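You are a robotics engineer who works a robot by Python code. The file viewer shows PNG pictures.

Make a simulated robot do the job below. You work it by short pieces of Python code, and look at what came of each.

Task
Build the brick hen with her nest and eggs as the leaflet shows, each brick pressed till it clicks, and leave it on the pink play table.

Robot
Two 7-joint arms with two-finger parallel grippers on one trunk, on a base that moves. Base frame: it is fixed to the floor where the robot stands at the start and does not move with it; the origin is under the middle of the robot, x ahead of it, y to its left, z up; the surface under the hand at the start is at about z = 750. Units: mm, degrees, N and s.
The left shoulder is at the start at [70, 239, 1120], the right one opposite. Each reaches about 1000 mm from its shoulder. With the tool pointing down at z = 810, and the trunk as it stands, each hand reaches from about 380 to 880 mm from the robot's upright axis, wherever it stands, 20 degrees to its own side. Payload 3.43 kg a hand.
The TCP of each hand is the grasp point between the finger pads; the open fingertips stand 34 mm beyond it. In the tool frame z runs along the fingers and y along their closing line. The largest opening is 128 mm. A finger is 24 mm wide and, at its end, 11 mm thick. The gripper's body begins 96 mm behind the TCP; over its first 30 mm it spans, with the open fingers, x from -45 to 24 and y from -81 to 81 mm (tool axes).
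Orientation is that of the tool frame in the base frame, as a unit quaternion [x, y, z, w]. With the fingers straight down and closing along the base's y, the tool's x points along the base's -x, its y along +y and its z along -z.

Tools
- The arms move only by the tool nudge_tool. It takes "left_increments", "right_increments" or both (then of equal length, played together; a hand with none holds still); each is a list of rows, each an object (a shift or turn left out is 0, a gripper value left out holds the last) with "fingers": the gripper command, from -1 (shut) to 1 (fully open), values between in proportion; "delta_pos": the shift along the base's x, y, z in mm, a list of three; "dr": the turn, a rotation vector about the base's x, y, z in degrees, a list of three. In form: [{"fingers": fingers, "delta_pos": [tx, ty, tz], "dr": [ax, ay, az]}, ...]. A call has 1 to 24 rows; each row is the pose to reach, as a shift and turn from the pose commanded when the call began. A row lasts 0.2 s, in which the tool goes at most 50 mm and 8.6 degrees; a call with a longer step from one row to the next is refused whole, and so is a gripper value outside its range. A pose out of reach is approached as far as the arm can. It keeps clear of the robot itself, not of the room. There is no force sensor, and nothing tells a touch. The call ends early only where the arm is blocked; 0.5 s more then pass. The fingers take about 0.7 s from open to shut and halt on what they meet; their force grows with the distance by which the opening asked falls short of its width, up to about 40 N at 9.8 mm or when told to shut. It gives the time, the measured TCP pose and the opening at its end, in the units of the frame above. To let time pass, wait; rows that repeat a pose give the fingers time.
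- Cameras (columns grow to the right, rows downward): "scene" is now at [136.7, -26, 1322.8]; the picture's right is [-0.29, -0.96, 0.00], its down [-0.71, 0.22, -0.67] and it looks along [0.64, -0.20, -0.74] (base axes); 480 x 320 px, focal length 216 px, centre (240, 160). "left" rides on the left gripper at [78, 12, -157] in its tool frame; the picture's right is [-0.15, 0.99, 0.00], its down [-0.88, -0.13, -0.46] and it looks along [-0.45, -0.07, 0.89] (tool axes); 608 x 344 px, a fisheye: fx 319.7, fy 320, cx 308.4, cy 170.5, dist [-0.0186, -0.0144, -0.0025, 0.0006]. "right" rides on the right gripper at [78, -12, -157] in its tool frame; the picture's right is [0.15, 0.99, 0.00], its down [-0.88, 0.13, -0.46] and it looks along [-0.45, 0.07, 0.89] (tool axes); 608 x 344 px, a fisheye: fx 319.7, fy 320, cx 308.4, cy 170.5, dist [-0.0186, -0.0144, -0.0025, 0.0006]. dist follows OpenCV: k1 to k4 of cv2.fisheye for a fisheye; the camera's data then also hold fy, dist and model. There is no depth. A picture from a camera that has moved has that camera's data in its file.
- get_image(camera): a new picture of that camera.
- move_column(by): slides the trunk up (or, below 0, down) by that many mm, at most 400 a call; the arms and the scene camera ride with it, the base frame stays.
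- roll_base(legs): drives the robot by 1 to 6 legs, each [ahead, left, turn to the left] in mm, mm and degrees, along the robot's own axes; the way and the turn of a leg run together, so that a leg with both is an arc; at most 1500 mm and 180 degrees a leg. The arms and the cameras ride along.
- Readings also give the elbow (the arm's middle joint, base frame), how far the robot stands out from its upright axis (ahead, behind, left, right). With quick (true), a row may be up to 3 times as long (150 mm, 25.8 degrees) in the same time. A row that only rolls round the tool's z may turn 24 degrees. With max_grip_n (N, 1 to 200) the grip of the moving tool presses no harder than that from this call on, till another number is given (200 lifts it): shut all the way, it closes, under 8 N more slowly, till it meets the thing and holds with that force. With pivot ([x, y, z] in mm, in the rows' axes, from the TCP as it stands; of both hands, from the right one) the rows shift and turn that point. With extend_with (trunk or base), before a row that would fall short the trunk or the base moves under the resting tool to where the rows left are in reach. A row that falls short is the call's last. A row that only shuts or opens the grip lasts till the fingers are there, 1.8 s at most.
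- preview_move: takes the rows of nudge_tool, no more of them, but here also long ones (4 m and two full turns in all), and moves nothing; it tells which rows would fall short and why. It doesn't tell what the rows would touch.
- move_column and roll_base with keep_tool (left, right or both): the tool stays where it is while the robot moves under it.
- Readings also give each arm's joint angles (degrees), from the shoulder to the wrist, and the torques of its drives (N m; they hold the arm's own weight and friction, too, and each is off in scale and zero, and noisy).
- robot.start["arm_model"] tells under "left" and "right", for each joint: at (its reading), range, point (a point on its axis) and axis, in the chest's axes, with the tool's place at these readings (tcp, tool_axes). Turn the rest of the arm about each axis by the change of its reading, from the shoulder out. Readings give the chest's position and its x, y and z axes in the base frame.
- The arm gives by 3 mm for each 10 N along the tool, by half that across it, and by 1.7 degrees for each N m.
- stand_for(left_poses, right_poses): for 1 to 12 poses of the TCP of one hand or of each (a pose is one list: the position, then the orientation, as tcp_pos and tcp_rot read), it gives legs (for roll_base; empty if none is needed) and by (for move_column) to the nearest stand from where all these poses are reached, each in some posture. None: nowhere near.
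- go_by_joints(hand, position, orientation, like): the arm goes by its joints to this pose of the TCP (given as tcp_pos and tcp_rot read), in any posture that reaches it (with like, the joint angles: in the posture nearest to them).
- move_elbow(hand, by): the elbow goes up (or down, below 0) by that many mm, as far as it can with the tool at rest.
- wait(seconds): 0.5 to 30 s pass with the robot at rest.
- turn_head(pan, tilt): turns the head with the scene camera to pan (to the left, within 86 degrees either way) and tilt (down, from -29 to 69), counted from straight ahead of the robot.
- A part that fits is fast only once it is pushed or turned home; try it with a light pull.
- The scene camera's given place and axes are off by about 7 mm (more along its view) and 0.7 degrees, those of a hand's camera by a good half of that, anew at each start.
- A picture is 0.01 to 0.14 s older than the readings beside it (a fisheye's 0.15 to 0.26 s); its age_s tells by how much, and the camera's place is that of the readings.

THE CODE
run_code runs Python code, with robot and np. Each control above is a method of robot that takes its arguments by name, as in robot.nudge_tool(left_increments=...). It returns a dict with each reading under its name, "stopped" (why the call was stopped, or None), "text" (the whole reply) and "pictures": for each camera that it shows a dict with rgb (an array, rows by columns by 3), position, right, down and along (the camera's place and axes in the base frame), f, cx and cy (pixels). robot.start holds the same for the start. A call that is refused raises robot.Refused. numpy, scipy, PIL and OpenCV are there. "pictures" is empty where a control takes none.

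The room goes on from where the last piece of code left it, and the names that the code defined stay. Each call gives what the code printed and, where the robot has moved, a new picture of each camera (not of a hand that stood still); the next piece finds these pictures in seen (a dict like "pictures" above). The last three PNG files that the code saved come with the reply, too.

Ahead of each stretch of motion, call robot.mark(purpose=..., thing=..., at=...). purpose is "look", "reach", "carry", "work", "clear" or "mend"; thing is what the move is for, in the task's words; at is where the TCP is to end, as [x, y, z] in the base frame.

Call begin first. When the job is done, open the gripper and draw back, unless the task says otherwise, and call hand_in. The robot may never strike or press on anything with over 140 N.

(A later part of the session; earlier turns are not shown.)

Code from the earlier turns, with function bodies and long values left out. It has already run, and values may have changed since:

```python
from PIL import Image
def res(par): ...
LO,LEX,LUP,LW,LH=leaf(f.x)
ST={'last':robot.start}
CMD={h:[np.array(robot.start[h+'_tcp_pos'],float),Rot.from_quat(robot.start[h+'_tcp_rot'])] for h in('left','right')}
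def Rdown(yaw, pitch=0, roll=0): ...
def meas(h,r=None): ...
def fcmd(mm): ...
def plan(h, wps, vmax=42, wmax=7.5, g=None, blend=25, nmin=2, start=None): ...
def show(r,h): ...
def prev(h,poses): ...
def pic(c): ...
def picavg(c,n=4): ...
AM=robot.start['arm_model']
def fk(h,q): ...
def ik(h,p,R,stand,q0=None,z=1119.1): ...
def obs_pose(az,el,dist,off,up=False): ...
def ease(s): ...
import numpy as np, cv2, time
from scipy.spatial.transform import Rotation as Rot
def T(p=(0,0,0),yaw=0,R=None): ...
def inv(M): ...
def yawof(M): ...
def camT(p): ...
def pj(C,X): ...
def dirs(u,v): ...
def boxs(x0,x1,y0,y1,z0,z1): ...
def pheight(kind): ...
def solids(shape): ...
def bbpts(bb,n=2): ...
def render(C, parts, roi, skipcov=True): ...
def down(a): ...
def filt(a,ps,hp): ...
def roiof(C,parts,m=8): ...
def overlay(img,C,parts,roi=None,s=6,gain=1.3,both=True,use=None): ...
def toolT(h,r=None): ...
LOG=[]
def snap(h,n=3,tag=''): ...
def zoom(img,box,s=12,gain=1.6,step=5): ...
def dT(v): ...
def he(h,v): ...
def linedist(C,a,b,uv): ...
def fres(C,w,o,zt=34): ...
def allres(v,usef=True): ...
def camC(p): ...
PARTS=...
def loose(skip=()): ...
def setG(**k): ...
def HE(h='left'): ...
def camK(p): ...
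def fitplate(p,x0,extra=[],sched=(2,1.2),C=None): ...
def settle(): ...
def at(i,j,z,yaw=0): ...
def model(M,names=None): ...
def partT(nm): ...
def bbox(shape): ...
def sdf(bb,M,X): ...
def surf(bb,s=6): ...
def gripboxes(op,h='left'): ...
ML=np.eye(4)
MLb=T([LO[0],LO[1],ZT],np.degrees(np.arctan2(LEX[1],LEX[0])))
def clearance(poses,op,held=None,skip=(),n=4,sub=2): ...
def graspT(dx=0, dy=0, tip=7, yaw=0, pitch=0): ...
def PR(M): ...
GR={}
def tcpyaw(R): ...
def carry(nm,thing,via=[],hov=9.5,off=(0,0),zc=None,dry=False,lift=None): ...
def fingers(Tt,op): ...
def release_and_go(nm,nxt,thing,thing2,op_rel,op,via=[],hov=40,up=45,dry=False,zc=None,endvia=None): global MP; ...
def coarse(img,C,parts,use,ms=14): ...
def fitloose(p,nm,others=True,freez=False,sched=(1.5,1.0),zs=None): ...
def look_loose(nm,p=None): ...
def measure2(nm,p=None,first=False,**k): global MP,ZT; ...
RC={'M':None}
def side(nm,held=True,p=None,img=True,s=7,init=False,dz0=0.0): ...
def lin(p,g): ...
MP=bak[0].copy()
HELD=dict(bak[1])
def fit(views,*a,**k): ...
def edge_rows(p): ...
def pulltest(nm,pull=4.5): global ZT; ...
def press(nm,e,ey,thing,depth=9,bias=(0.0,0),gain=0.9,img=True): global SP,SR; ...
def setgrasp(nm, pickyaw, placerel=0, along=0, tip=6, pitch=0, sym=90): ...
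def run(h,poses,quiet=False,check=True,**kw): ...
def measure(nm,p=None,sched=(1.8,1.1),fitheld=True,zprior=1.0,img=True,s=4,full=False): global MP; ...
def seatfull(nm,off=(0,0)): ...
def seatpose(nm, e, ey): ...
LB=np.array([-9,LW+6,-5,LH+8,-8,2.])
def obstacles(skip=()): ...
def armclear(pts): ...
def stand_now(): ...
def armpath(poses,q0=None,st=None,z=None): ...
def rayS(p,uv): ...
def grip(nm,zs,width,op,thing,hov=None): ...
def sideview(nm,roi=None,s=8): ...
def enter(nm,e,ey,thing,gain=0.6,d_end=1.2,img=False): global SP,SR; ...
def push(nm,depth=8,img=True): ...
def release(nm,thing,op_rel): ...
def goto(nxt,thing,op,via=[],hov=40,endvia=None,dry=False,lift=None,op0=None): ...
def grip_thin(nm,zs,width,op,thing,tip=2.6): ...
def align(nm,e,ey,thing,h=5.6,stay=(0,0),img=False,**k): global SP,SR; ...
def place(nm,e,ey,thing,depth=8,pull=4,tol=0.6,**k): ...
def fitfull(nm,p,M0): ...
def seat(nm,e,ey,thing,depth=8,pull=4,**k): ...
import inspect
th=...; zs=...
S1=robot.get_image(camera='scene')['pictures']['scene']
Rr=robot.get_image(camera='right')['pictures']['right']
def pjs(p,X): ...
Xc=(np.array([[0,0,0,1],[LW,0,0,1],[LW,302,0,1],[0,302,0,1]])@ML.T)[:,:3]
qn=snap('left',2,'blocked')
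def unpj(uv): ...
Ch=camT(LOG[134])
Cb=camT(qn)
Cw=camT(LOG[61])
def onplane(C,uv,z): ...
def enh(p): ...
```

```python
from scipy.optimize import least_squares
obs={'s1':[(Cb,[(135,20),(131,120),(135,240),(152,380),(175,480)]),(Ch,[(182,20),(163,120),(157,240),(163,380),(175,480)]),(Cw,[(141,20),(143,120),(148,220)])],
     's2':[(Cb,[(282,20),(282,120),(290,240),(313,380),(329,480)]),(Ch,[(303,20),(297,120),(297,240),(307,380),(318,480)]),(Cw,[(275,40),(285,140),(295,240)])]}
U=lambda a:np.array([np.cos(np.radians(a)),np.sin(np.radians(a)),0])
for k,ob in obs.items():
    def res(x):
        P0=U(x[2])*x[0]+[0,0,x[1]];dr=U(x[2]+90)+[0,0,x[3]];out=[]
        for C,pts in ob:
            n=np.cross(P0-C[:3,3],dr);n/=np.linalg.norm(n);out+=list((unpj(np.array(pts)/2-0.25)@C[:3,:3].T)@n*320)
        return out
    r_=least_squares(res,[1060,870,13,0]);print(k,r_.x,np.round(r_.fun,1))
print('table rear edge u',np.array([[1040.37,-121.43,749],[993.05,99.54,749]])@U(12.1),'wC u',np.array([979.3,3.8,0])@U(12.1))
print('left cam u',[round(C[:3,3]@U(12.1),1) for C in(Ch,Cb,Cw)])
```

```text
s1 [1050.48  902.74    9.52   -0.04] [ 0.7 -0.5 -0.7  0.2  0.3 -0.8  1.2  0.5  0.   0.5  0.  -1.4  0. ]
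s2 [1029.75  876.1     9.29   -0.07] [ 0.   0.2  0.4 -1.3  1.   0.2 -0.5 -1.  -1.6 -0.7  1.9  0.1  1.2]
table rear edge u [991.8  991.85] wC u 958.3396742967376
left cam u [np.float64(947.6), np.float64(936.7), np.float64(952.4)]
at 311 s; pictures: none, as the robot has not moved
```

```python
A0=12.1;Uu=U(A0);Vv=U(A0+90)
def uvz(X): X=np.atleast_2d(X);return np.round(np.c_[X@Uu,X@Vv,X[:,2]],0)
def corners(Tt): return (np.array([[x,y,z,1] for x in(-45,24) for y in(81,-81) for z in(-96,)])@Tt.T)[:,:3]
print('blocked',uvz(corners(toolT('left'))));print('hover',uvz(corners(LOG[134]['T'])))
M=partT('wC');M[2,3]=zs;print('wC aim',uvz(corners(M@GR['wC'])))
print('wB grip',uvz(corners(partT('wB')@GR['wB'])))
# tangents
Cr=RC['C'];d=unpj(np.array([[1075,86],[1140,128],[1210,177]])/2)@Cr[:3,:3].T
print('right cam',uvz(Cr[:3,3]),'slopes dz/du',d[:,2]/(d@Uu))
def rays_s(p,uv): uv=np.array(uv,float);return np.outer((uv[:,0]-p['cx'])/p['f'],p['right'])+np.outer((uv[:,1]-p['cy'])/p['f'],p['down'])+p['along']
d=rays_s(S1,np.array([[400,338],[600,302],[880,251]])/3+[2,4]);print('scene',uvz(np.array(S1['position'])),d[:,2]/(d@Uu))
for C,pts in((Cb,[(2,370),(25,470),(100,570)]),(Ch,[(5,580),(60,638)])):
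    d=unpj(np.array(pts)/2)@C[:3,:3].T;print('left far',uvz(C[:3,3]),d[:,2]/(d@Uu))
print(robot.start['arm_model']['left']['range'])
q,e_,pts=ik('left',*meas('left',ST['last']),stand_now()[0],q0=np.array(ST['last']['left_joint angles']),z=stand_now()[1]);print(q,e_);print(uvz(np.array(pts)),armclear(pts))
```

```text
blocked [[ 886.  -92.  864.]
 [1045.  -85.  897.]
 [ 884. -158.  886.]
 [1043. -151.  920.]]
hover [[ 876. -101.  894.]
 [1038.  -98.  893.]
 [ 877. -162.  926.]
 [1039. -159.  925.]]
wC aim [[ 875. -105.  850.]
 [1037. -101.  850.]
 [ 876. -166.  882.]
 [1038. -161.  882.]]
wB grip [[ 866.  -56.  870.]
 [1028.  -50.  870.]
 [ 869. -123.  887.]
 [1031. -116.  887.]]
right cam [[ 539. -841.  947.]] slopes dz/du [-0.06 -0.06 -0.05]
scene [[ 323. -387. 1448.]] [-0.64 -0.65 -0.66]
left far [[ 937. -185.  975.]] [-0.32 -0.32 -0.41]
left far [[ 948. -177. 1004.]] [-0.49 -0.57]
[[-66.0, 170.0], [-23.0, 147.0], [-147.0, 147.0], [2.0, 144.0], [-164.0, 164.0], [-115.0, 115.0], [-172.0, 172.0]]
[ 74.76  30.41 -97.86  58.23 -81.1   50.17 -63.86] 0.00016930643534141082
[[ 266. -197. 1245.]
 [ 270. -120. 1245.]
 [ 379.  -60. 1216.]
 [ 649.   52. 1141.]
 [ 752.   27. 1102.]
 [ 935.  -87. 1024.]
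 [ 946. -104.  974.]] 15.0
at 311 s; pictures: none, as the robot has not moved
```

```python
def cushion(W):
    u=W@Uu;z=W[:,2];return np.where(z>828,np.hypot(np.minimum(u-1100,0),z-828)-88,1010-u)
def gpts(op,held=None):
    X=[surf(np.array(bb,float),5 if i<2 else 8) for i,bb in enumerate(gripboxes(op))];return np.concatenate(X)
def cushclear(poses,op):
    X=gpts(op);return [round(float(cushion(R.apply(X)+p).min())) for p,R,_ in poses]
print('now',cushclear([(*meas('left',ST['last']),0)],20))
# table front edge, wall foot, column front
def on_s(uv,z): d=rays_s(S1,np.array(uv)/3+[2,4]);return np.array(S1['position'])+d*((z-S1['position'][2])/d[:,2])[:,None]
print('table front',uvz(on_s([[450,930],[750,822],[1215,635]],749)),'rear right',uvz(on_s([[968,377]],749)))
print('wall foot',uvz(on_s([[1125,708],[1200,745],[1295,788]],0)),'leg foot',uvz(on_s([[980,805]],0)))
d=unpj(np.array([[150,20],[170,200],[212,370]])/2)@Cr[:3,:3].T
for vv in(-440,-357,-280): t=(vv-Cr[:3,3]@Vv)/(d@Vv);print('column silhouette at v',vv,uvz(Cr[:3,3]+d*t[:,None]))
print('axis',uvz(np.array([260.7,-309.2,0])))
st0,z0=stand_now();qL=np.array(ST['last']['left_joint angles']);qR=np.array(ST['last']['right_joint angles'])
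tasks={}
for nm_,yw,pt in(('wC',193.7,0),('egg3',193,-4),('egg2',150,0),('egg1',103,12),('red22',17,0),('rslope',56,0)):
    tasks[nm_]=(np.array([PARTS[nm_][1],PARTS[nm_][2],790.]),Rdown(yw,pt))
tasks['red22 up']=(np.array([570,0,860.]),Rdown(17));tasks['mid']=(np.array([640,-200,960.]),Rdown(14))
tasks['head']=((MP@[48,0,165,1])[:3],Rdown(13.8));tasks['head up']=((MP@[48,0,215,1])[:3],Rdown(13.8))
tasks['e1']=((MP@[-72,-40,50,1])[:3],Rdown(103.8));tasks['e1 up']=((MP@[-72,-40,200,1])[:3],Rdown(103.8));tasks['e2']=((MP@[56,-48,50,1])[:3],Rdown(103.8,12));tasks['e3']=((MP@[72,40,50,1])[:3],Rdown(103.8,-5))
for fw,z in((100,1340),(120,1400),(140,1400),(140,1450)):
    st=(st0[0]+fw*np.cos(np.radians(st0[2])),st0[1]+fw*np.sin(np.radians(st0[2])),st0[2]);out=[]
    for k,(p,R) in tasks.items():
        q0=qL.copy();q0[6]=0 if k in('wC','egg3','egg2') else -60
        q,e_,pts=ik('left',p,R,st,q0=q0,z=z);out.append('%s e%.0f d%.0f c%.0f'%(k,e_,np.linalg.norm(pts[5]-pts[1]),armclear(pts)))
    q,e_,pts=ik('right',*meas('right',ST['last']),st,q0=qR,z=z)
    print(fw,z,out,'right',round(e_),q.round(),uvz(pts[3]))
print('right elbow now',uvz(np.array(ST['last']['right_elbow'])))
```

```text
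now [-2]
table front [[  481.  -195.   749.]
 [  471.  -477.   749.]
 [  472. -1070.   749.]] rear right [[  974. -1072.   749.]]
wall foot [[  561. -1460.     0.]
 [  441. -1554.     0.]
 [  307. -1670.     0.]] leg foot [[  500. -1031.     0.]]
column silhouette at v -440 [[ 269. -440.  878.]
 [ 266. -440.  733.]
 [ 263. -440.  557.]]
column silhouette at v -357 [[ 213. -357.  863.]
 [ 210. -357.  689.]
 [ 206. -357.  476.]]
column silhouette at v -280 [[ 161. -280.  850.]
 [ 158. -280.  648.]
 [ 153. -280.  401.]]
axis [[ 190. -357.    0.]]
100 1340 ['wC e0 d672 c17', 'egg3 e0 d681 c-3', 'egg2 e0 d668 c54', 'egg1 e0 d496 c86', 'red22 e0 d363 c218', 'rslope e0 d389 c152', 'red22 up e11 d323 c229', 'mid e0 d330 c202', 'head e0 d517 c199', 'head up e0 d501 c234', 'e1 e0 d561 c144', 'e1 up e0 d496 c175', 'e2 e0 d649 c146', 'e3 e0 d539 c115'] right 0 [  20.   71.  -84.   90.   -3.   58. -152.] [[  393. -1002.  1186.]]
120 1400 ['wC e0 d685 c22', 'egg3 e0 d694 c-1', 'egg2 e0 d682 c54', 'egg1 e0 d523 c86', 'red22 e0 d408 c218', 'rslope e0 d431 c164', 'red22 up e0 d348 c245', 'mid e0 d348 c199', 'head e0 d532 c203', 'head up e0 d511 c236', 'e1 e0 d591 c160', 'e1 up e0 d512 c181', 'e2 e0 d672 c162', 'e3 e0 d566 c129'] right 0 [  17.   65.  -85.   80.   -3.   62. -157.] [[ 416. -981. 1200.]]
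140 1400 ['wC e0 d669 c25', 'egg3 e0 d679 c1', 'egg2 e0 d665 c56', 'egg1 e0 d510 c86', 'red22 e0 d401 c218', 'rslope e0 d423 c148', 'red22 up e0 d338 c245', 'mid e0 d337 c185', 'head e0 d523 c196', 'head up e0 d501 c230', 'e1 e0 d587 c145', 'e1 up e0 d507 c156', 'e2 e0 d664 c146', 'e3 e0 d557 c116'] right 0 [  15.   66.  -85.   81.   -2.   61. -160.] [[ 428. -985. 1205.]]
140 1450 ['wC e0 d698 c25', 'egg3 e0 d707 c1', 'egg2 e0 d695 c55', 'egg1 e0 d549 c86', 'red22 e0 d448 c218', 'rslope e0 d468 c173', 'red22 up e0 d384 c245', 'mid e0 d369 c200', 'head e0 d549 c205', 'head up e0 d523 c237', 'e1 e0 d620 c178', 'e1 up e0 d530 c190', 'e2 e0 d693 c172', 'e3 e0 d591 c139'] right 0 [  13.   59.  -85.   70.   -2.   66. -161.] [[ 435. -958. 1210.]]
right elbow now [[  307. -1005.  1129.]]
at 311 s; pictures: none, as the robot has not moved
```

```python
print(AM['left']['point'],AM['left']['axis'],AM['left']['tcp'])
S2=np.mean([robot.get_image(camera='scene')['pictures']['scene']['rgb'].astype(np.float32) for _ in range(4)],0).astype(np.uint8)
def drawarm(h,roi,s=7):
    u0,v0,u1,v1=roi;im=cv2.resize(S2[v0:v1,u0:u1],None,fx=s,fy=s,interpolation=cv2.INTER_CUBIC).copy();im=np.clip(im*1.3,0,255).astype(np.uint8)
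    q,e_,pts=ik(h,*meas(h,ST['last']),st0,q0=np.array(ST['last'][h+'_joint angles']),z=z0);pts=np.array(pts)
    f=lambda X:((pjs(S1,np.atleast_2d(X))-[2,4]-[u0,v0]+.5)*s).astype(int)
    for X in list(pts[3:])+[pts[3]+(pts[5]-pts[3])*t for t in(.6,.8)]:
        c=f(X)[0];cv2.circle(im,tuple(c),3,(255,255,0),-1)
        dd=(X-S1['position']);a=np.cross(dd,pts[5]-pts[3]);a/=np.linalg.norm(a)
        for r_,col in((30,(0,255,0)),(40,(0,255,255)),(50,(255,0,0))):
            for sg in(1,-1): cv2.circle(im,tuple(f(X+sg*r_*a)[0]),2,col,-1)
    Tt=toolT(h)
    for bb in gripboxes(ST['last'][h+'_opening'],h)[4:]:
        P=np.array([[x,y,z,1] for x in bb[:2] for y in bb[2:4] for z in bb[4:]])@Tt.T;c=f(P[:,:3])
        for i in range(8):
            for b in(1,2,4):
                if not i&b: cv2.line(im,tuple(c[i]),tuple(c[i|b]),(255,0,255),1)
    print(h,'wrist in tool',(inv(Tt)@np.r_[pts[5],1])[:3],(inv(Tt)@np.r_[pts[6],1])[:3]);return im
Image.fromarray(drawarm('right',(300,150,480,240))).save('a.png');Image.fromarray(drawarm('left',(0,100,140,190),8)).save('b.png')
```

```text
[[65.2, 164.2, 0.5], [65.2, 240.4, 0.4], [172.3, 311.5, 1.5], [439.0, 451.8, 14.5], [507.7, 370.2, 50.5], [590.2, 169.1, 122.4], [590.6, 169.1, 67.4]] [[0.0, -1.0, 0.0008], [-0.0107, 0.0008, 0.9999], [-0.8327, -0.5537, -0.0084], [0.1843, -0.2628, -0.9471], [-0.3605, 0.8784, -0.3139], [0.9243, 0.3817, 0.0065], [-0.0075, 0.001, 1.0]] [592.0, 168.9, -113.6]
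right wrist in tool [   0.05   -0.05 -236.01] [  -0.04    0.02 -181.  ]
left wrist in tool [   0.08   -0.03 -236.01] [   0.04    0.02 -181.01]
at 311 s; pictures: a.png, b.png
```

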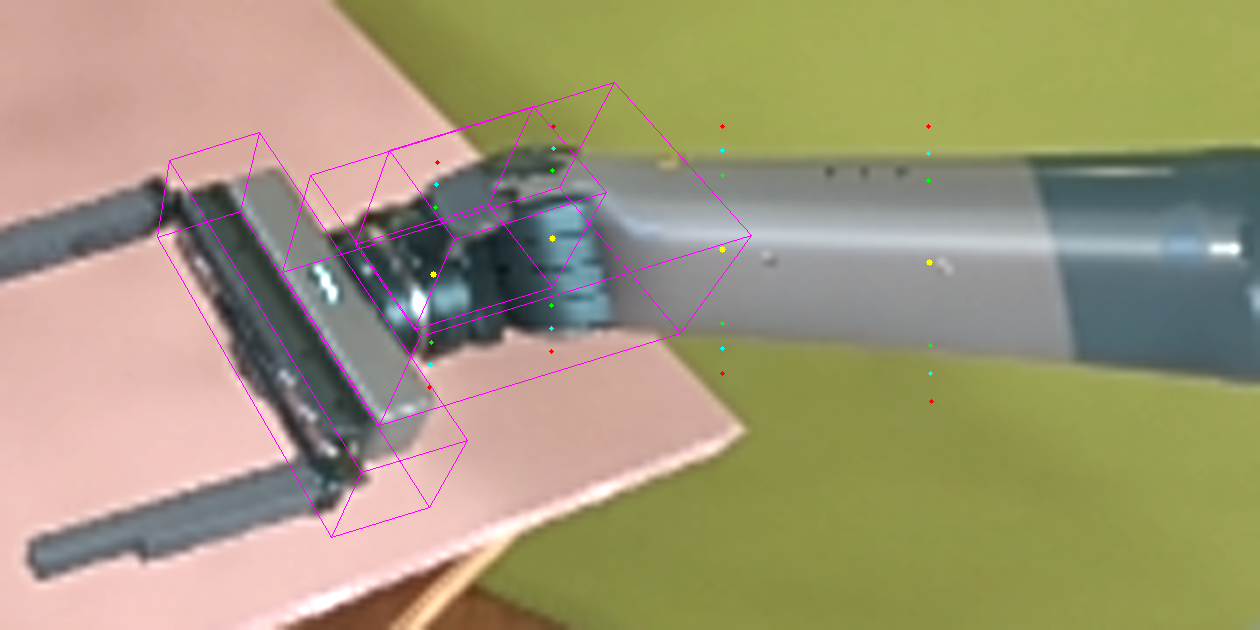

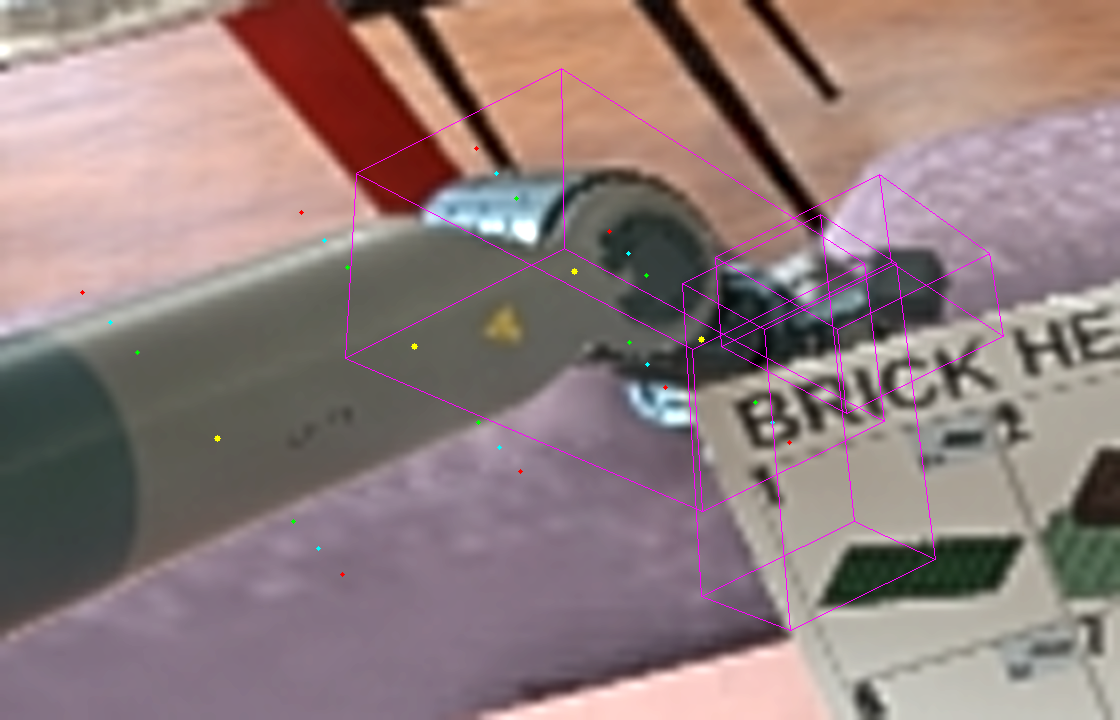

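```python
p0,R0_=CMD['left'];print(p0,tcpyaw(R0_))
pw=np.array([979.3,3.8,885.])
pl=plan('left',[(p0+[-10,-3,30],None),((978,22,868),Rdown(125,-16)),(pw,Rdown(193.7,0))],g=fcmd(48),blend=15)
for (p,R,g),c in zip(pl,cushclear(pl,48)): print(p.round(),round(tcpyaw(R)),c)
print(clearance(pl,48)); print(armpath(pl)[0]); prev('left',pl)
```

```text
[996.6  47.7 806.4] 100.48991086741376
[990.  46. 827.] 100 -9
[985.  40. 843.] 106 -3
[982.  33. 853.] 113 1
[980.  26. 862.] 121 8
[978.  21. 869.] 128 12
[978.  19. 870.] 135 13
[978.  18. 872.] 142 14
[978.  16. 874.] 149 17
[979.  14. 876.] 156 19
[979.  12. 877.] 163 23
[979.  10. 879.] 170 27
[979.   8. 881.] 177 32
[979.   6. 882.] -176 37
[979.   5. 884.] -169 42
[979.   4. 885.] -166 43
[('leaflet', (-3.2, 7)), ('wC', (19.2, 0)), ('prop', (40.8, 7)), ('stand', (52.1, 0))]
[(20.0, 0), (26.0, 0), (32.0, 0), (40.0, 0), (46.0, 0), (47.0, 0), (49.0, 0), (53.0, 0), (56.0, 0), (59.0, 0), (62.0, 0), (65.0, 0), (69.0, 0), (72.0, 0), (73.0, 0)]
every row is in reach
at 311 s; pictures: scene
```

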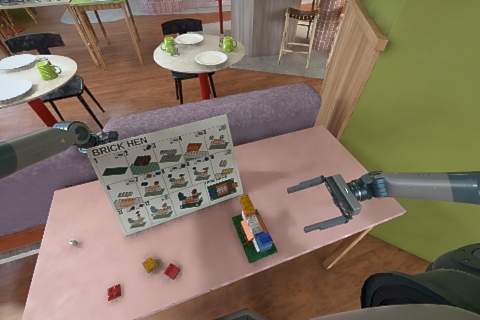

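```python
def gboxes2(op):
    b=gripboxes(op);return b[:5]+[(-36,36,-36,36,-200,-140),b[6]]
GP={}
def gp(op):
    op=int(round(op))
    if op not in GP: GP[op]=np.concatenate([surf(np.array(bb,float),6 if i<2 else 10) for i,bb in enumerate(gboxes2(op))])
    return GP[op]
def both(p,R,op):
    W=R.apply(gp(op))+p;w=p+R.apply([0,0,-236]);return float(cushion(W).min()),float(min(sdf(LB,ML,W).min(),sdf(LB,ML,w[None])[0]-42))
def opof(g): return (g+1)*64
rng=np.random.default_rng(0)
def mk(x):
    return plan('left',[(p0+x[:3],None),(x[3:6],Rdown(x[6],x[7])),(pw+[x[8],0,x[9]],Rdown(193.7,0))],g=lambda k,n:fcmd(20 if k<n-5 else 48),blend=15)
def score(x):
    pl=mk(x);c=np.array([both(p,R,opof(g)) for p,R,g in pl]);c[0,0]+=8
    return np.minimum(c,22).min()+0.3*np.minimum(c,22).min(1).mean()-0.25*len(pl)
x=np.array([-16,8,30,980,55,865,130,-18,0,0.]);b=score(x)
for it in range(350):
    y=x+rng.normal(size=10)*[4,6,6,4,8,6,6,3,2,4]*(rng.random(10)<.4);s=score(y)
    if s>b: x,b=y,s
print(x.round(),b);pl=mk(x)
for p,R,g in pl: print(p.round(),round(tcpyaw(R)),np.round(both(p,R,opof(g))))
print('start',both(p0,R0_,20));print(armpath(pl)[0]);prev('left',pl)
```

```text
[-29.  11.   9. 975.  36. 827. 130.   3.   8.  -8.] 24.6
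[978.  55. 813.] 100 [15. 22.]
[969.  56. 817.] 105 [24. 22.]
[970.  51. 819.] 111 [23. 25.]
[971.  47. 822.] 117 [23. 28.]
[973.  43. 824.] 122 [24. 26.]
[974.  38. 826.] 127 [22. 27.]
[976.  34. 830.] 134 [22. 27.]
[977.  31. 836.] 141 [23. 25.]
[978.  27. 841.] 148 [25. 25.]
[980.  23. 847.] 155 [26. 25.]
[981.  20. 852.] 162 [26. 27.]
[982.  16. 858.] 169 [22. 29.]
[984.  13. 864.] 176 [27. 33.]
[985.   9. 869.] -177 [30. 38.]
[986.   5. 875.] -170 [34. 46.]
[987.   4. 877.] -166 [34. 50.]
start (-2.4463673102790153, 36.7343252836078)
[(18.0, 0), (12.0, 0), (9.0, 0), (12.0, 0), (17.0, 0), (24.0, 0), (28.0, 0), (33.0, 0), (38.0, 0), (42.0, 0), (47.0, 0), (52.0, 0), (56.0, 0), (61.0, 0), (65.0, 0), (67.0, 0)]
every row is in reach
at 311 s; pictures: scene
```

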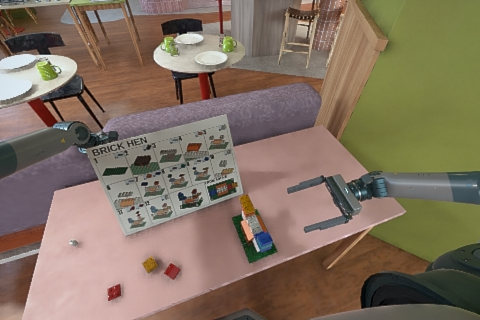

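```python
x=np.array([-26,13,16,975,40,834,130,0,6,-5.]);pl=mk(x)
c=np.array([both(p,R,opof(g)) for p,R,g in pl]);print(c.round().T,armpath(pl)[0],clearance(pl,20))
assert c[1:].min()>15
robot.mark(purpose='mend',thing='white 2x2 brick',at=[float(v) for v in pl[-1][0]])
r=run('left',pl);print(r['left_joint angles'],r['left_elbow'])
```

```text
[[13. 21. 21. 21. 22. 22. 24. 24. 25. 26. 21. 27. 31. 36. 36.]
 [25. 26. 29. 25. 24. 24. 22. 21. 21. 22. 25. 29. 35. 44. 48.]] [(21.0, 0), (18.0, 0), (16.0, 0), (19.0, 0), (25.0, 0), (31.0, 0), (35.0, 0), (40.0, 0), (45.0, 0), (49.0, 0), (54.0, 0), (58.0, 0), (63.0, 0), (67.0, 0), (70.0, 0)] [('leaflet', (17.6, 0)), ('wC', (18.8, 0)), ('prop', (36.3, 7)), ('stand', (50.2, 2))]
left t 314.1 pos [982.3   3.4 878.3] err [-3.  -0.4 -1.7] rot err [-1.92 -2.31  1.13] open 48.2 stopped None
[87.6, 21.8, -109.3, 60.3, -81.1, 68.1, 42.7] [668.7, 133.1, 1223.3]
at 314 s; pictures: scene, right, left
```

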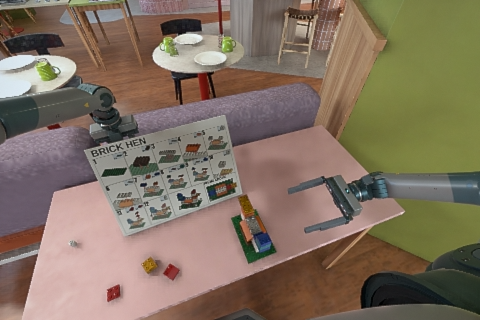

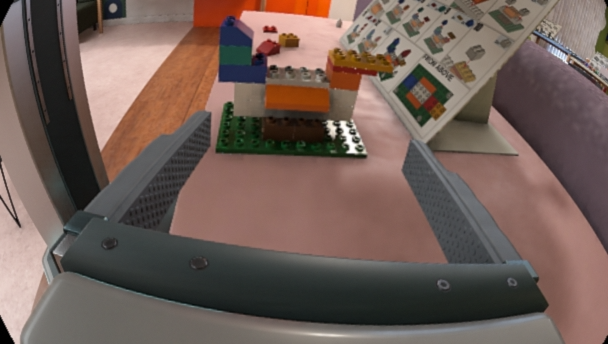

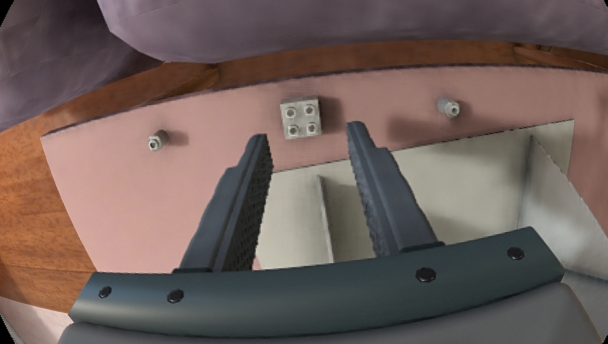

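```python
r=robot.get_image(camera='left');print([k for k in r.keys()]);
if 'left_tcp_pos' in r: ST['last']=r;show(r,'left')
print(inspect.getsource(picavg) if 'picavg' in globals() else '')
```

```text
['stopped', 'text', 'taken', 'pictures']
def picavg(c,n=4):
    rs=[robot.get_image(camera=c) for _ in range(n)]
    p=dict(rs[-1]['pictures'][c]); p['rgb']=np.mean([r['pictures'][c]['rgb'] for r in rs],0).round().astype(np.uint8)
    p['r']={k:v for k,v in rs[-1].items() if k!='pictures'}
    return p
at 314 s; pictures: none, as the robot has not moved
```

```python
q=picavg('left',3);print(q['r']['text']);C=camT(q);Cc=T(CMD['left'][0],R=CMD['left'][1])@HE('left')
print(C[:3,3],Cc[:3,3],Rot.from_matrix(C[:3,:3]@Cc[:3,:3].T).as_rotvec(degrees=True))
for n_,uv in(('egg2',(156,142)),('wC',(301,119)),('egg3',(452,107))): print(n_,onplane(C,[uv],749+20),PARTS[n_][1:3])
Image.fromarray(cv2.resize(np.clip(q['rgb']*1.4,0,255).astype(np.uint8),None,fx=2,fy=2,interpolation=cv2.INTER_CUBIC)).save('a.png')
```

```text
taken
[1052.3   17.1 1036.4] [1061.18   12.19 1031.07] [-1.78 -2.33  0.45]
egg2 [[945.95 140.26 769.  ]] [np.float64(947.1554293894402), np.float64(140.2001895996178)]
wC [[978.1    5.16 769.  ]] [np.float64(979.3203512010441), np.float64(3.811876713239778)]
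egg3 [[1007.54 -133.34  769.  ]] [999.7, -133]
at 314 s; pictures: a.png
```

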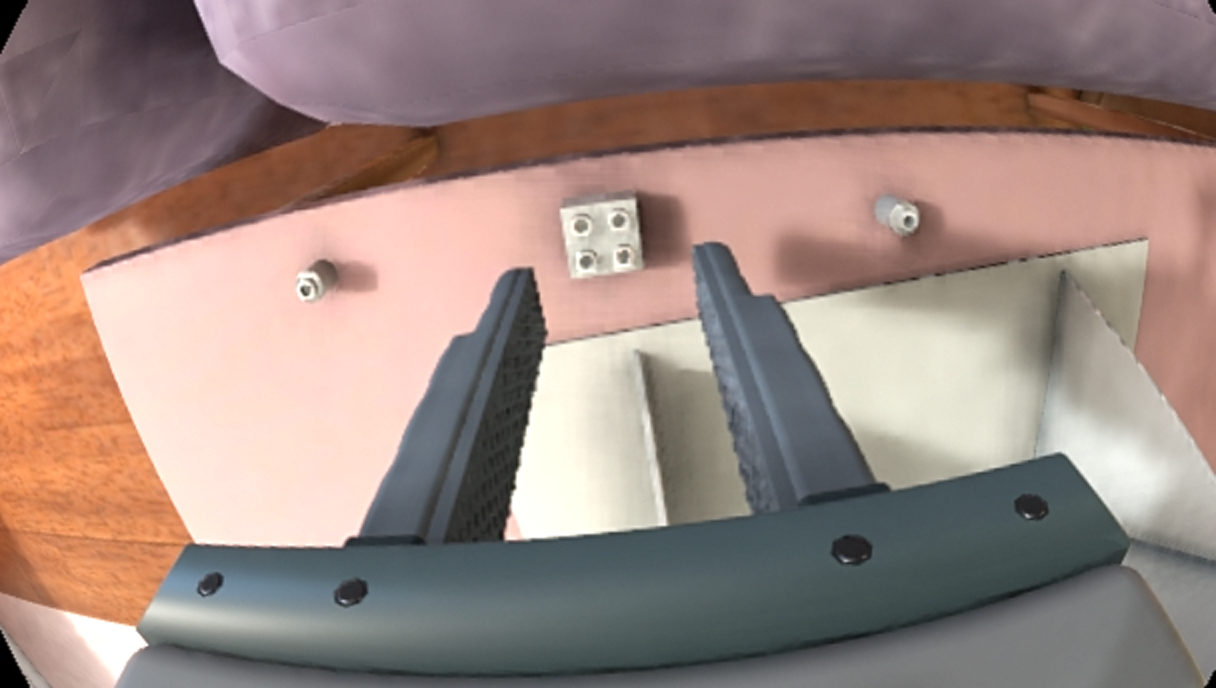

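```python
r=settle();show(r,'left');print(r['left_joint torques'])
PARTS['egg3'][1:3]=[1007.5,-133.3]
pL,RL=meas('left',r);print(both(pL,RL,48))
robot.mark(purpose='mend',thing='white 2x2 brick',at=[float(v) for v in pL])
r=robot.roll_base(legs=[[165,0,0]],keep_tool='both');ST['last']=r;print(r['text'])
```

```text
left t 314.6 pos [982.6   3.3 878.6] err [-2.7 -0.5 -1.4] rot err [-2.02 -2.44  1.13] open 48.2 stopped None
[31.31, -0.95, 7.46, 0.81, -0.3, -0.01, -0.14]
(37.1307847275564, 42.45024312742771)
clock: 318.4
left_tcp_pos: [983.5, 3.9, 878.4]
left_tcp_rot: [0.991, 0.129, 0.019, 0.02]
left_opening: 48.2
left_joint angles: [93.1, 36.0, -115.7, 102.2, -93.8, 63.0, 72.0]
left_joint torques: [25.19, -1.54, 8.19, 2.73, -0.37, 0.12, -0.05]
left_elbow: [773.9, 249.0, 1252.6]
right_tcp_pos: [707.5, -571.7, 841.9]
right_tcp_rot: [0.528, 0.573, 0.425, -0.46]
right_opening: 127.7
right_joint angles: [14.0, 86.4, -81.9, 109.7, -0.7, 53.5, -157.4]
right_joint torques: [1.53, 20.29, 1.51, 4.02, 0.46, 1.56, -0.23]
right_elbow: [618.2, -920.8, 1189.8]
trunk travel left (down, up): [-727.0, 213.0]
robot x, y, heading: [423.3, -283.0, 9.4]
stands out: [695.0, 299.0, 549.0, 735.0]
chest position: [427.0, -282.3, 1245.6]
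chest axes: [[0.9864, 0.1644, -0.0035], [-0.1644, 0.9864, 0.0011], [0.0037, -0.0005, 1.0]]
head pan, tilt: [-17.1, 47.5]
at 318 s; pictures: scene
```

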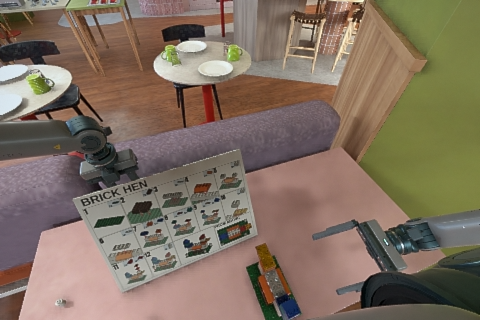

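```python
r=robot.move_column(by=175,keep_tool='both');ST['last']=r;print(r['text'])
for h,off in(('left',[0.8,0.8,1.8]),('right',[0,0,0])):
    p_,R_=meas(h,r);CMD[h]=[p_-off,R_]
print(CMD['left'][0],(CMD['left'][1]*Rdown(193.7).inv()).as_rotvec(degrees=True))
```

```text
clock: 321.5
left_tcp_pos: [983.2, 2.5, 877.0]
left_tcp_rot: [0.991, 0.129, 0.018, 0.02]
left_opening: 48.2
left_joint angles: [77.0, 29.7, -119.4, 87.0, -102.9, 51.1, 70.1]
left_joint torques: [26.39, 0.69, 7.28, 3.08, -0.31, 0.13, -0.06]
left_elbow: [787.2, 212.1, 1318.2]
right_tcp_pos: [707.0, -572.0, 841.4]
right_tcp_rot: [0.527, 0.573, 0.426, -0.461]
right_opening: 127.7
right_joint angles: [10.7, 64.8, -83.5, 79.1, -1.8, 62.7, -162.9]
right_joint torques: [2.83, 19.47, 1.41, 3.16, 0.38, 1.37, -0.1]
right_elbow: [634.5, -867.1, 1210.9]
trunk travel left (down, up): [-902.0, 38.0]
robot x, y, heading: [423.1, -283.0, 9.4]
stands out: [695.0, 299.0, 513.0, 684.0]
chest position: [426.9, -281.2, 1419.7]
chest axes: [[0.9864, 0.1644, -0.003], [-0.1644, 0.9864, 0.0011], [0.0032, -0.0006, 1.0]]
head pan, tilt: [-17.1, 47.5]
[982.4   1.7 875.2] [-2.03 -2.32  1.13]
at 321 s; pictures: scene
```

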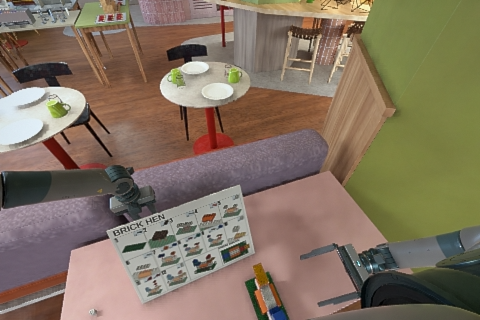

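```python
zs=look_loose('wC')
for pit in(0,2,4):
    setgrasp('wC',193.7,along=0,tip=6.5,pitch=pit);M=partT('wC');M[2,3]=zs;p,R=PR(M@GR['wC'])
    pl=[(p+[0,0,d],R,0) for d in(80,60,40,20,0)]
    print(pit,[np.round(both(a,b,48)) for a,b,_ in pl],armpath(pl)[0],clearance(pl,48,skip=('wC',)))
```

```text
wC coarse [-0.88 -0.1 ] 0.78 fit [978.37   3.85 746.9   13.11] shift [-0.95  0.04 -0.8  -0.62] [0.18 0.07 0.6  0.27] 0.78
table here in command frame 747.3 (reading says 747.3 ) pose [978.47   3.87  13.11]
wC pick yaw -166.9 place yaw 13.8 part yaw in model -180
0 [array([42., 43.]), array([40., 51.]), array([40., 52.]), array([39., 50.]), array([24., 47.])] [(72.0, 0), (59.0, 0), (49.0, 0), (39.0, 0), (28.0, 0)] [('stand', (32.9, 4)), ('prop', (39.9, 4)), ('leaflet', (42.5, 0)), ('egg2', (94.8, 4))]
wC pick yaw -166.9 place yaw 13.8 part yaw in model -180
2 [array([42., 48.]), array([39., 56.]), array([39., 59.]), array([37., 59.]), array([19., 56.])] [(79.0, 0), (67.0, 0), (56.0, 0), (46.0, 0), (35.0, 0)] [('stand', (32.9, 4)), ('prop', (39.9, 3)), ('leaflet', (48.0, 0)), ('egg2', (94.7, 4))]
wC pick yaw -166.9 place yaw 13.8 part yaw in model -180
4 [array([42., 54.]), array([39., 61.]), array([38., 67.]), array([32., 68.]), array([13., 66.])] [(86.0, 0), (75.0, 0), (63.0, 0), (52.0, 0), (40.0, 0)] [('stand', (33.0, 4)), ('prop', (39.9, 3)), ('leaflet', (53.8, 0)), ('egg2', (94.6, 4))]
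at 321 s; pictures: o.png
```

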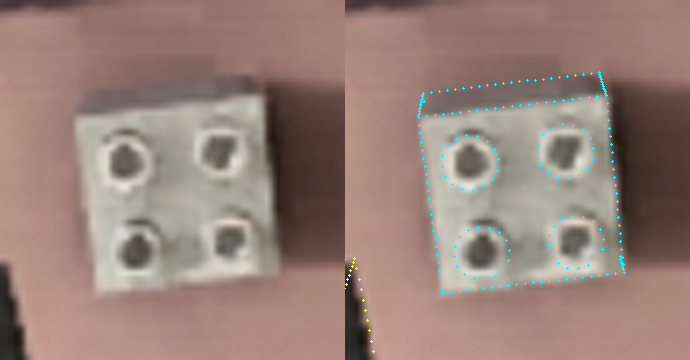

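```python
setgrasp('wC',193.7,along=0,tip=6.5,pitch=0);M=partT('wC');M[2,3]=zs;p,R=PR(M@GR['wC'])
robot.mark(purpose='reach',thing=th,at=[float(v) for v in p])
pl=plan('left',[(p+[0,0,60],R),(p+[0,0,24],R)],g=fcmd(48),blend=10)
r=run('left',pl);settle();show(ST['last'],'left');print(ST['last']['left_elbow'],ST['last']['left_joint torques'])
zs=look_loose('wC')
S=picavg('scene',3);Image.fromarray(cv2.resize(S['rgb'][150:260,60:220],None,fx=6,fy=6,interpolation=cv2.INTER_CUBIC)).save('a.png')
```

```text
wC pick yaw -166.9 place yaw 13.8 part yaw in model -180
left t 322.6 pos [978.5   5.  815. ] err [0.03 1.13 3.25] rot err [0.11 0.01 0.21] open 48.2 stopped None
left t 323.1 pos [978.5   4.8 814.9] err [0.03 0.93 3.15] rot err [0.11 0.01 0.21] open 48.2 stopped None
[791.6, 182.9, 1272.1] [26.57, 1.06, 6.46, 3.32, -0.32, 0.06, -0.05]
wC coarse [0.71 0.07] 0.41 fit [978.64   3.6  744.41  12.86] shift [ 0.17 -0.26 -3.29 -0.25] [0.34 0.1  0.9  0.41] 0.47
table here in command frame 745.3 (reading says 746.0 ) pose [978.98   3.64  12.86]
at 323 s; pictures: scene, left, o.png, a.png
```

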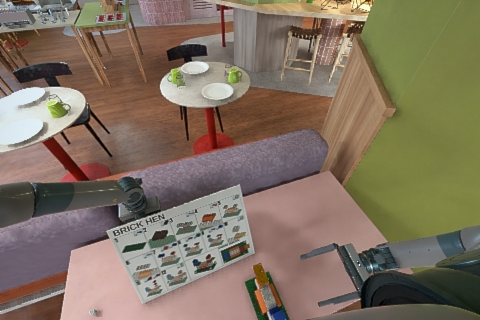

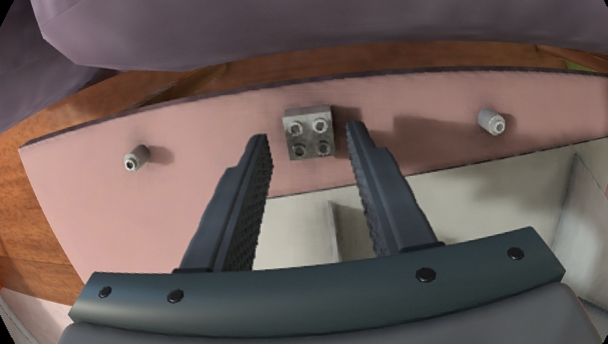

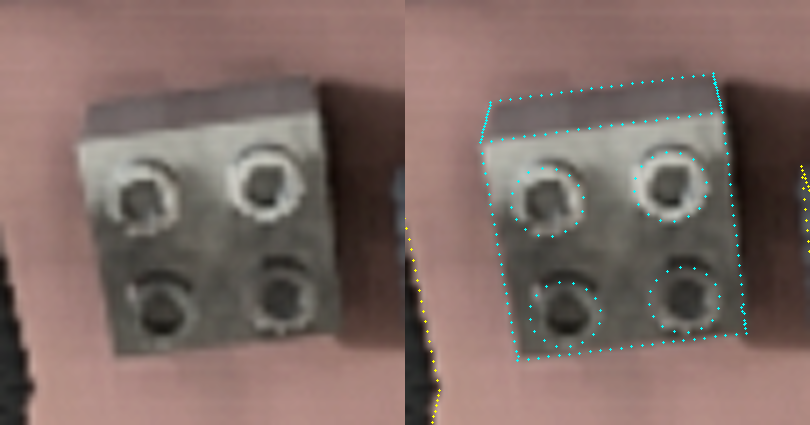

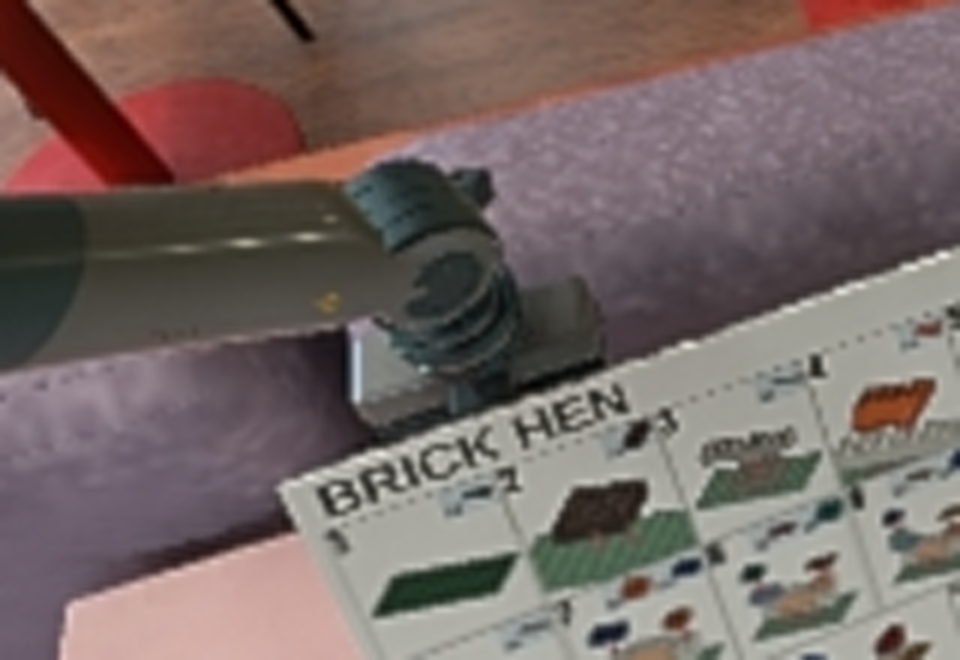

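```python
qE=LOG[-1]
for n_ in('egg2','egg3'):
    x,V=fitloose(qE,n_);PARTS[n_][1:3]=[x[0],x[1]]
zs=746.0
r=grip('wC',zs,32,48,th);print(r['left_joint torques'])
```

```text
egg2 coarse [ 1.04 -2.12] 0.77 fit [948.46 137.65 745.95  -0.  ] shift [ 1.3  -2.55 -1.75  0.  ] [0.09 0.09 0.01 0.01] 0.81
egg3 coarse [-2.42  0.19] 0.76 fit [1004.76 -133.5   745.95    0.  ] shift [-2.74 -0.2  -1.75  0.  ] [0.08 0.1  0.01 0.01] 0.8
left t 324.8 pos [980.6   5.3 787.5] err [1.62 1.66 1.  ] rot err [ 0.27 -0.32 -0.12] open 30.9 stopped None
[26.9, 1.08, 5.95, 3.12, -0.41, 0.07, -0.06]
at 325 s; pictures: scene, left
```

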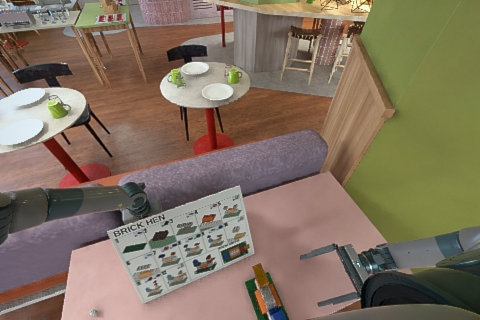

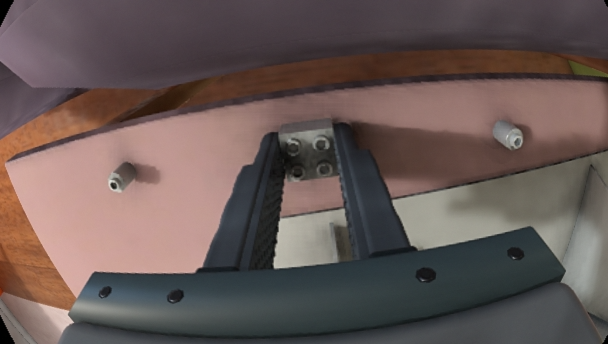

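```python
p0,R0_=CMD['left'];nm='wC'
via=[((975,-5,1000),Rdown(165)),((945,-45,1105),Rdown(135)),((815,-250,1105),Rdown(70))]
pl=carry('wC',th,via=via,hov=10,zc=945,lift=p0+[0,0,90],dry=True)
for (p,R,g),a in zip(pl,armpath(pl)[0]): print(p.round(),round(tcpyaw(R)),np.round(both(p,R,31)),a)
prev('left',pl[:24]); prev('left',pl[3::2])
```

```text
30 rows; clear [('Myplate', (15.5, 26)), ('Mred23', (21.9, 26)), ('leaflet', (22.3, 3)), ('Morange', (28.3, 26))]
[979.   4. 810.] -167 [39. 51.] (40.0, 0)
[979.   4. 851.] -167 [40. 50.] (62.0, 0)
[978.   3. 889.] -170 [45. 36.] (88.0, 0)
[977.   0. 923.] -178 [54. 25.] (114.0, 0)
[976.  -2. 956.] 175 [70. 36.] (142.0, 0)
[975.  -5. 989.] 167 [91. 56.] (170.0, 0)
[ 970.  -12. 1018.] 160 [115.  49.] (194.0, 0)
[ 962.  -22. 1044.] 152 [140.  40.] (216.0, 0)
[ 955.  -32. 1071.] 145 [166.  33.] (239.0, 0)
[ 947.  -43. 1094.] 137 [191.  43.] (260.0, 0)
[ 935.  -61. 1105.] 130 [208.  47.] (268.0, 0)
[ 920.  -85. 1105.] 122 [220.  46.] (267.0, 0)
[ 905. -109. 1105.] 115 [233.  47.] (266.0, 0)
[ 890. -132. 1105.] 107 [247.  46.] (267.0, 0)
[ 875. -156. 1105.] 100 [261.  49.] (269.0, 0)
[ 860. -179. 1105.] 92 [274.  59.] (273.0, 0)
[ 845. -203. 1105.] 85 [289.  74.] (278.0, 0)
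[ 830. -227. 1105.] 77 [304.  91.] (284.0, 0)
[ 815. -249. 1100.] 70 [316. 106.] (286.0, 0)
[ 803. -269. 1083.] 62 [321. 114.] (278.0, 0)
[ 790. -287. 1062.] 55 [324. 119.] (267.0, 0)
[ 778. -306. 1041.] 47 [330. 125.] (258.0, 0)
[ 766. -324. 1019.] 40 [338. 132.] (251.0, 0)
[ 753. -342.  998.] 32 [348. 138.] (242.0, 0)
[ 741. -361.  977.] 25 [360. 145.] (234.0, 0)
[ 730. -378.  954.] 17 [373. 151.] (224.0, 0)
[ 723. -388.  923.] 14 [378. 144.] (207.0, 0)
[ 723. -388.  904.] 14 [372. 135.] (196.0, 0)
[ 723. -388.  897.] 14 [370. 131.] (192.0, 0)
[ 723. -388.  894.] 14 [369. 130.] (190.0, 0)
every row is in reach
every row is in reach
at 325 s; pictures: scene
```

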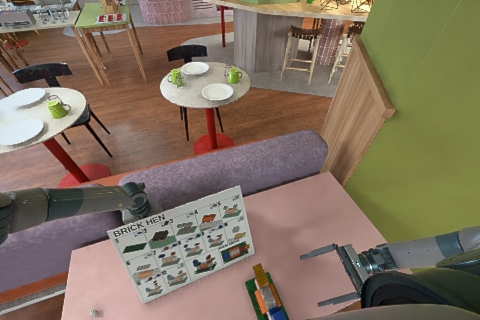

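```python
via=[((982,-3,1010),Rdown(172)),((948,-45,1108),Rdown(138)),((815,-250,1105),Rdown(70))]
pl=carry('wC',th,via=via,hov=10,zc=945,lift=p0+[4,0,130],dry=True);print(np.array([both(p,R,31) for p,R,g in pl]).min(0))
HELD.pop('wC',None)
r=carry('wC',th,via=via,hov=10,zc=945,lift=p0+[4,0,130]);show(ST['last'],'left');print(ST['last']['left_joint angles'],ST['last']['left_elbow'])
e,ey=measure2(nm,first=True)
```

```text
31 rows; clear [('Myplate', (15.5, 27)), ('Mred23', (21.9, 27)), ('Morange', (28.3, 27)), ('leaflet', (38.2, 3))]
[37.7  40.18]
31 rows; clear [('Myplate', (15.5, 27)), ('Mred23', (21.9, 27)), ('Morange', (28.3, 27)), ('leaflet', (38.2, 3))]
left t 332.1 pos [ 723.6 -386.9  897.4] err [0.59 1.18 3.2 ] rot err [ 0.09  0.24 -0.02] open 30.9 stopped None
left t 332.6 pos [ 723.5 -386.7  897. ] err [0.49 1.38 2.8 ] rot err [ 0.09  0.24 -0.02] open 30.9 stopped None
[67.8, -12.6, -120.8, 104.0, -118.6, 72.3, -48.6] [842.6, -91.9, 1252.6]
coarse model [ 2.97 -1.52] 0.73 held [1.93 0.2 ] 0.82
model moved [-0.86 -0.01 -0.91  0.17] expl 0.72 at [ 678.53 -401.27  744.59] 13.98
held moved [-0.09  0.01 -0.19  0.22 -0.  ] sd [0.12 0.06 0.32 0.16 0.01] expl 0.76; in tool [-1.83 -0.25 40.69]
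ERROR along,across,height [ 0.17  1.8  12.92] yaw 0.05 lean [-0.  0.]
at 333 s; pictures: scene, left, o.png
```

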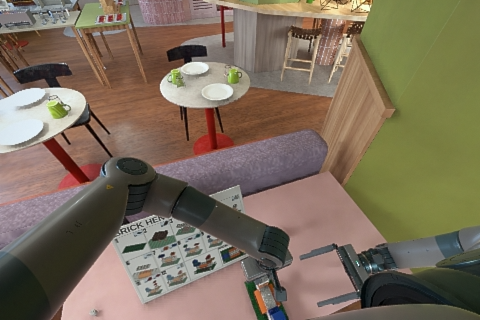

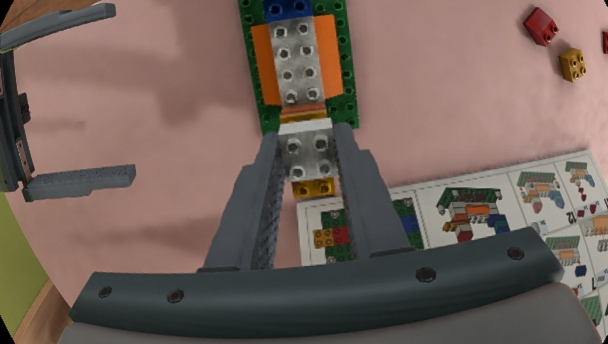

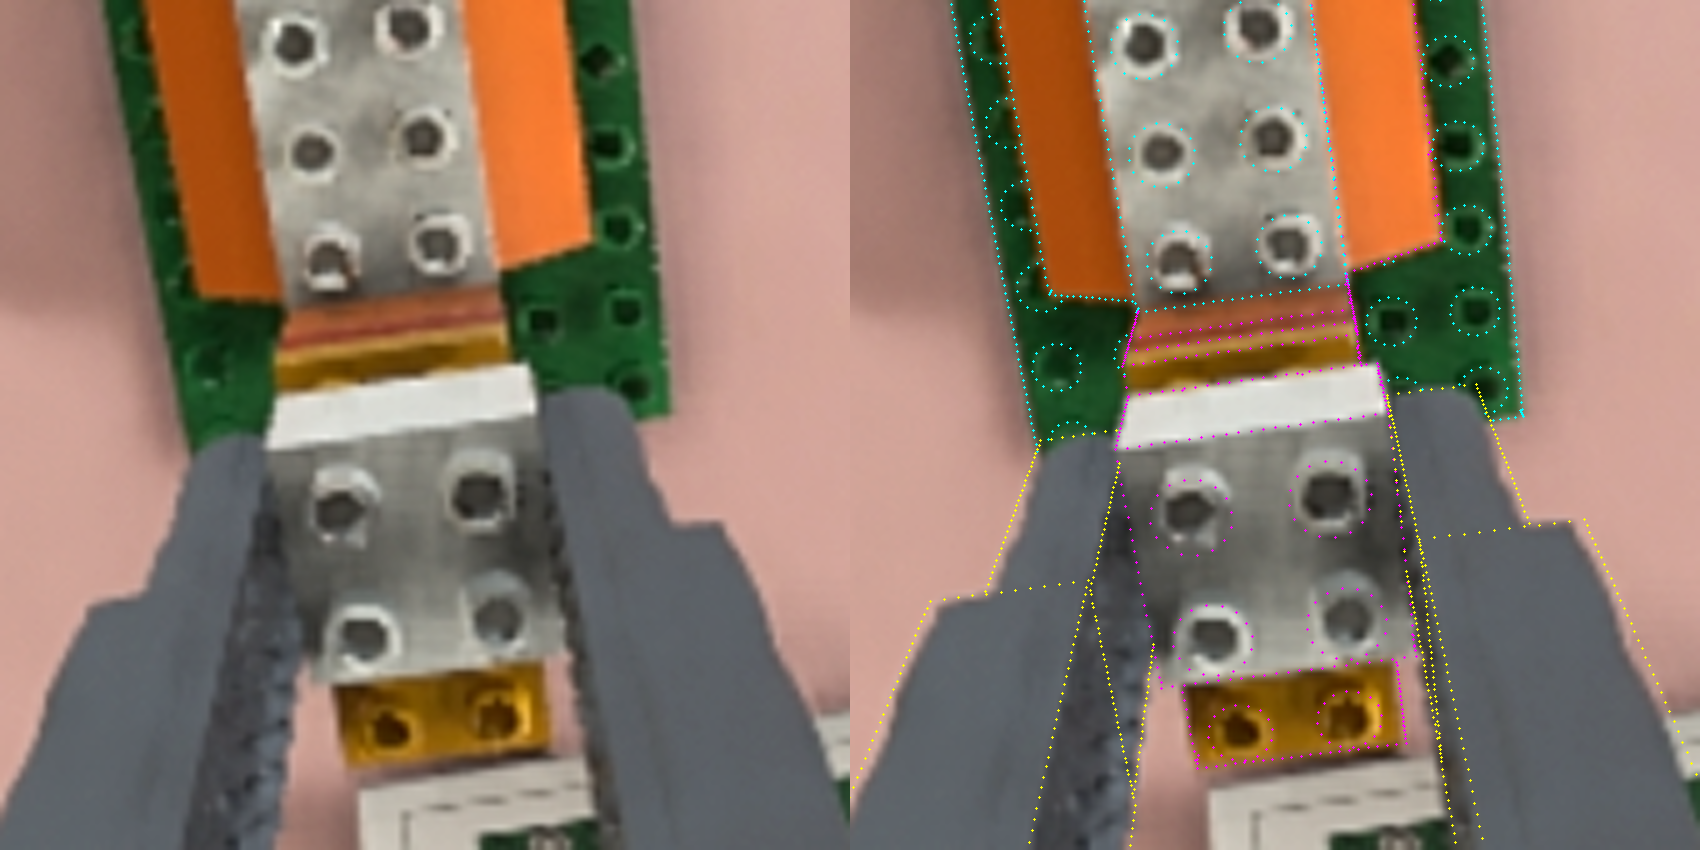

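```python
CMD['left'][0][2]+=1.4;MP[2,3]+=1.4
RC['C'][:3,3]+=[1.2,-5.9,0.6]
print(edge_rows(snap('right',2)))
ok,res=place(nm,e,ey,th,depth=7.5,tol=0.75,pull=4);print(ok,res)
sideview(nm)
```

```text
[152.74 154.19]
left t 334.3 pos [ 723.6 -388.4  891.1] err [0.33 1.47 2.62] rot err [0.09 0.24 0.03] open 30.9 stopped None
model moved [-0.84  0.08  1.22 -0.05] expl 0.76 at [ 677.7 -401.4  746.9] 13.93
held moved [ 0.01  0.01  0.01  0.13 -0.  ] sd [0.07 0.06 0.17 0.16 0.01] expl 0.77; in tool [-1.84 -0.24 40.68]
ERROR along,across,height [ 0.85 -0.03  4.9 ] yaw 0.17 lean [-0.  0.]
left t 335.3 pos [ 723.  -388.1  889.9] err [0.56 1.94 1.02] rot err [0.09 0.24 0.2 ] open 30.8 stopped None
model moved [-0.13 -0.55 -0.19 -0.18] expl 0.75 at [ 677.71 -401.97  747.09] 13.75
held moved [-0.   -0.   -0.04  0.02 -0.  ] sd [0.07 0.06 0.17 0.16 0.01] expl 0.76; in tool [-1.84 -0.24 40.71]
ERROR along,across,height [0.12 0.7  5.08] yaw 0.20 lean [-0.  0.]
left t 336.6 pos [ 724.7 -388.7  887.8] err [2.22 1.79 2.8 ] rot err [ 0.21  0.14 -0.17] open 30.8 stopped None
model moved [-0.45  1.02 -0.4   0.29] expl 0.75 at [ 677.03 -401.08  745.11] 14.04
held moved [0.01 0.05 0.   0.   0.  ] sd [0.05 0.06 0.1  0.15 0.01] expl 0.78; in tool [-1.85 -0.19 40.71]
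ERROR along,across,height [ 0.51 -0.96  3.18] yaw -0.29 lean [ 0. -0.]
NOT ENTERED
False (array([ 0.51, -0.96,  3.18]), -0.28884754686714587)
at 337 s; pictures: scene, left, o2.png
```

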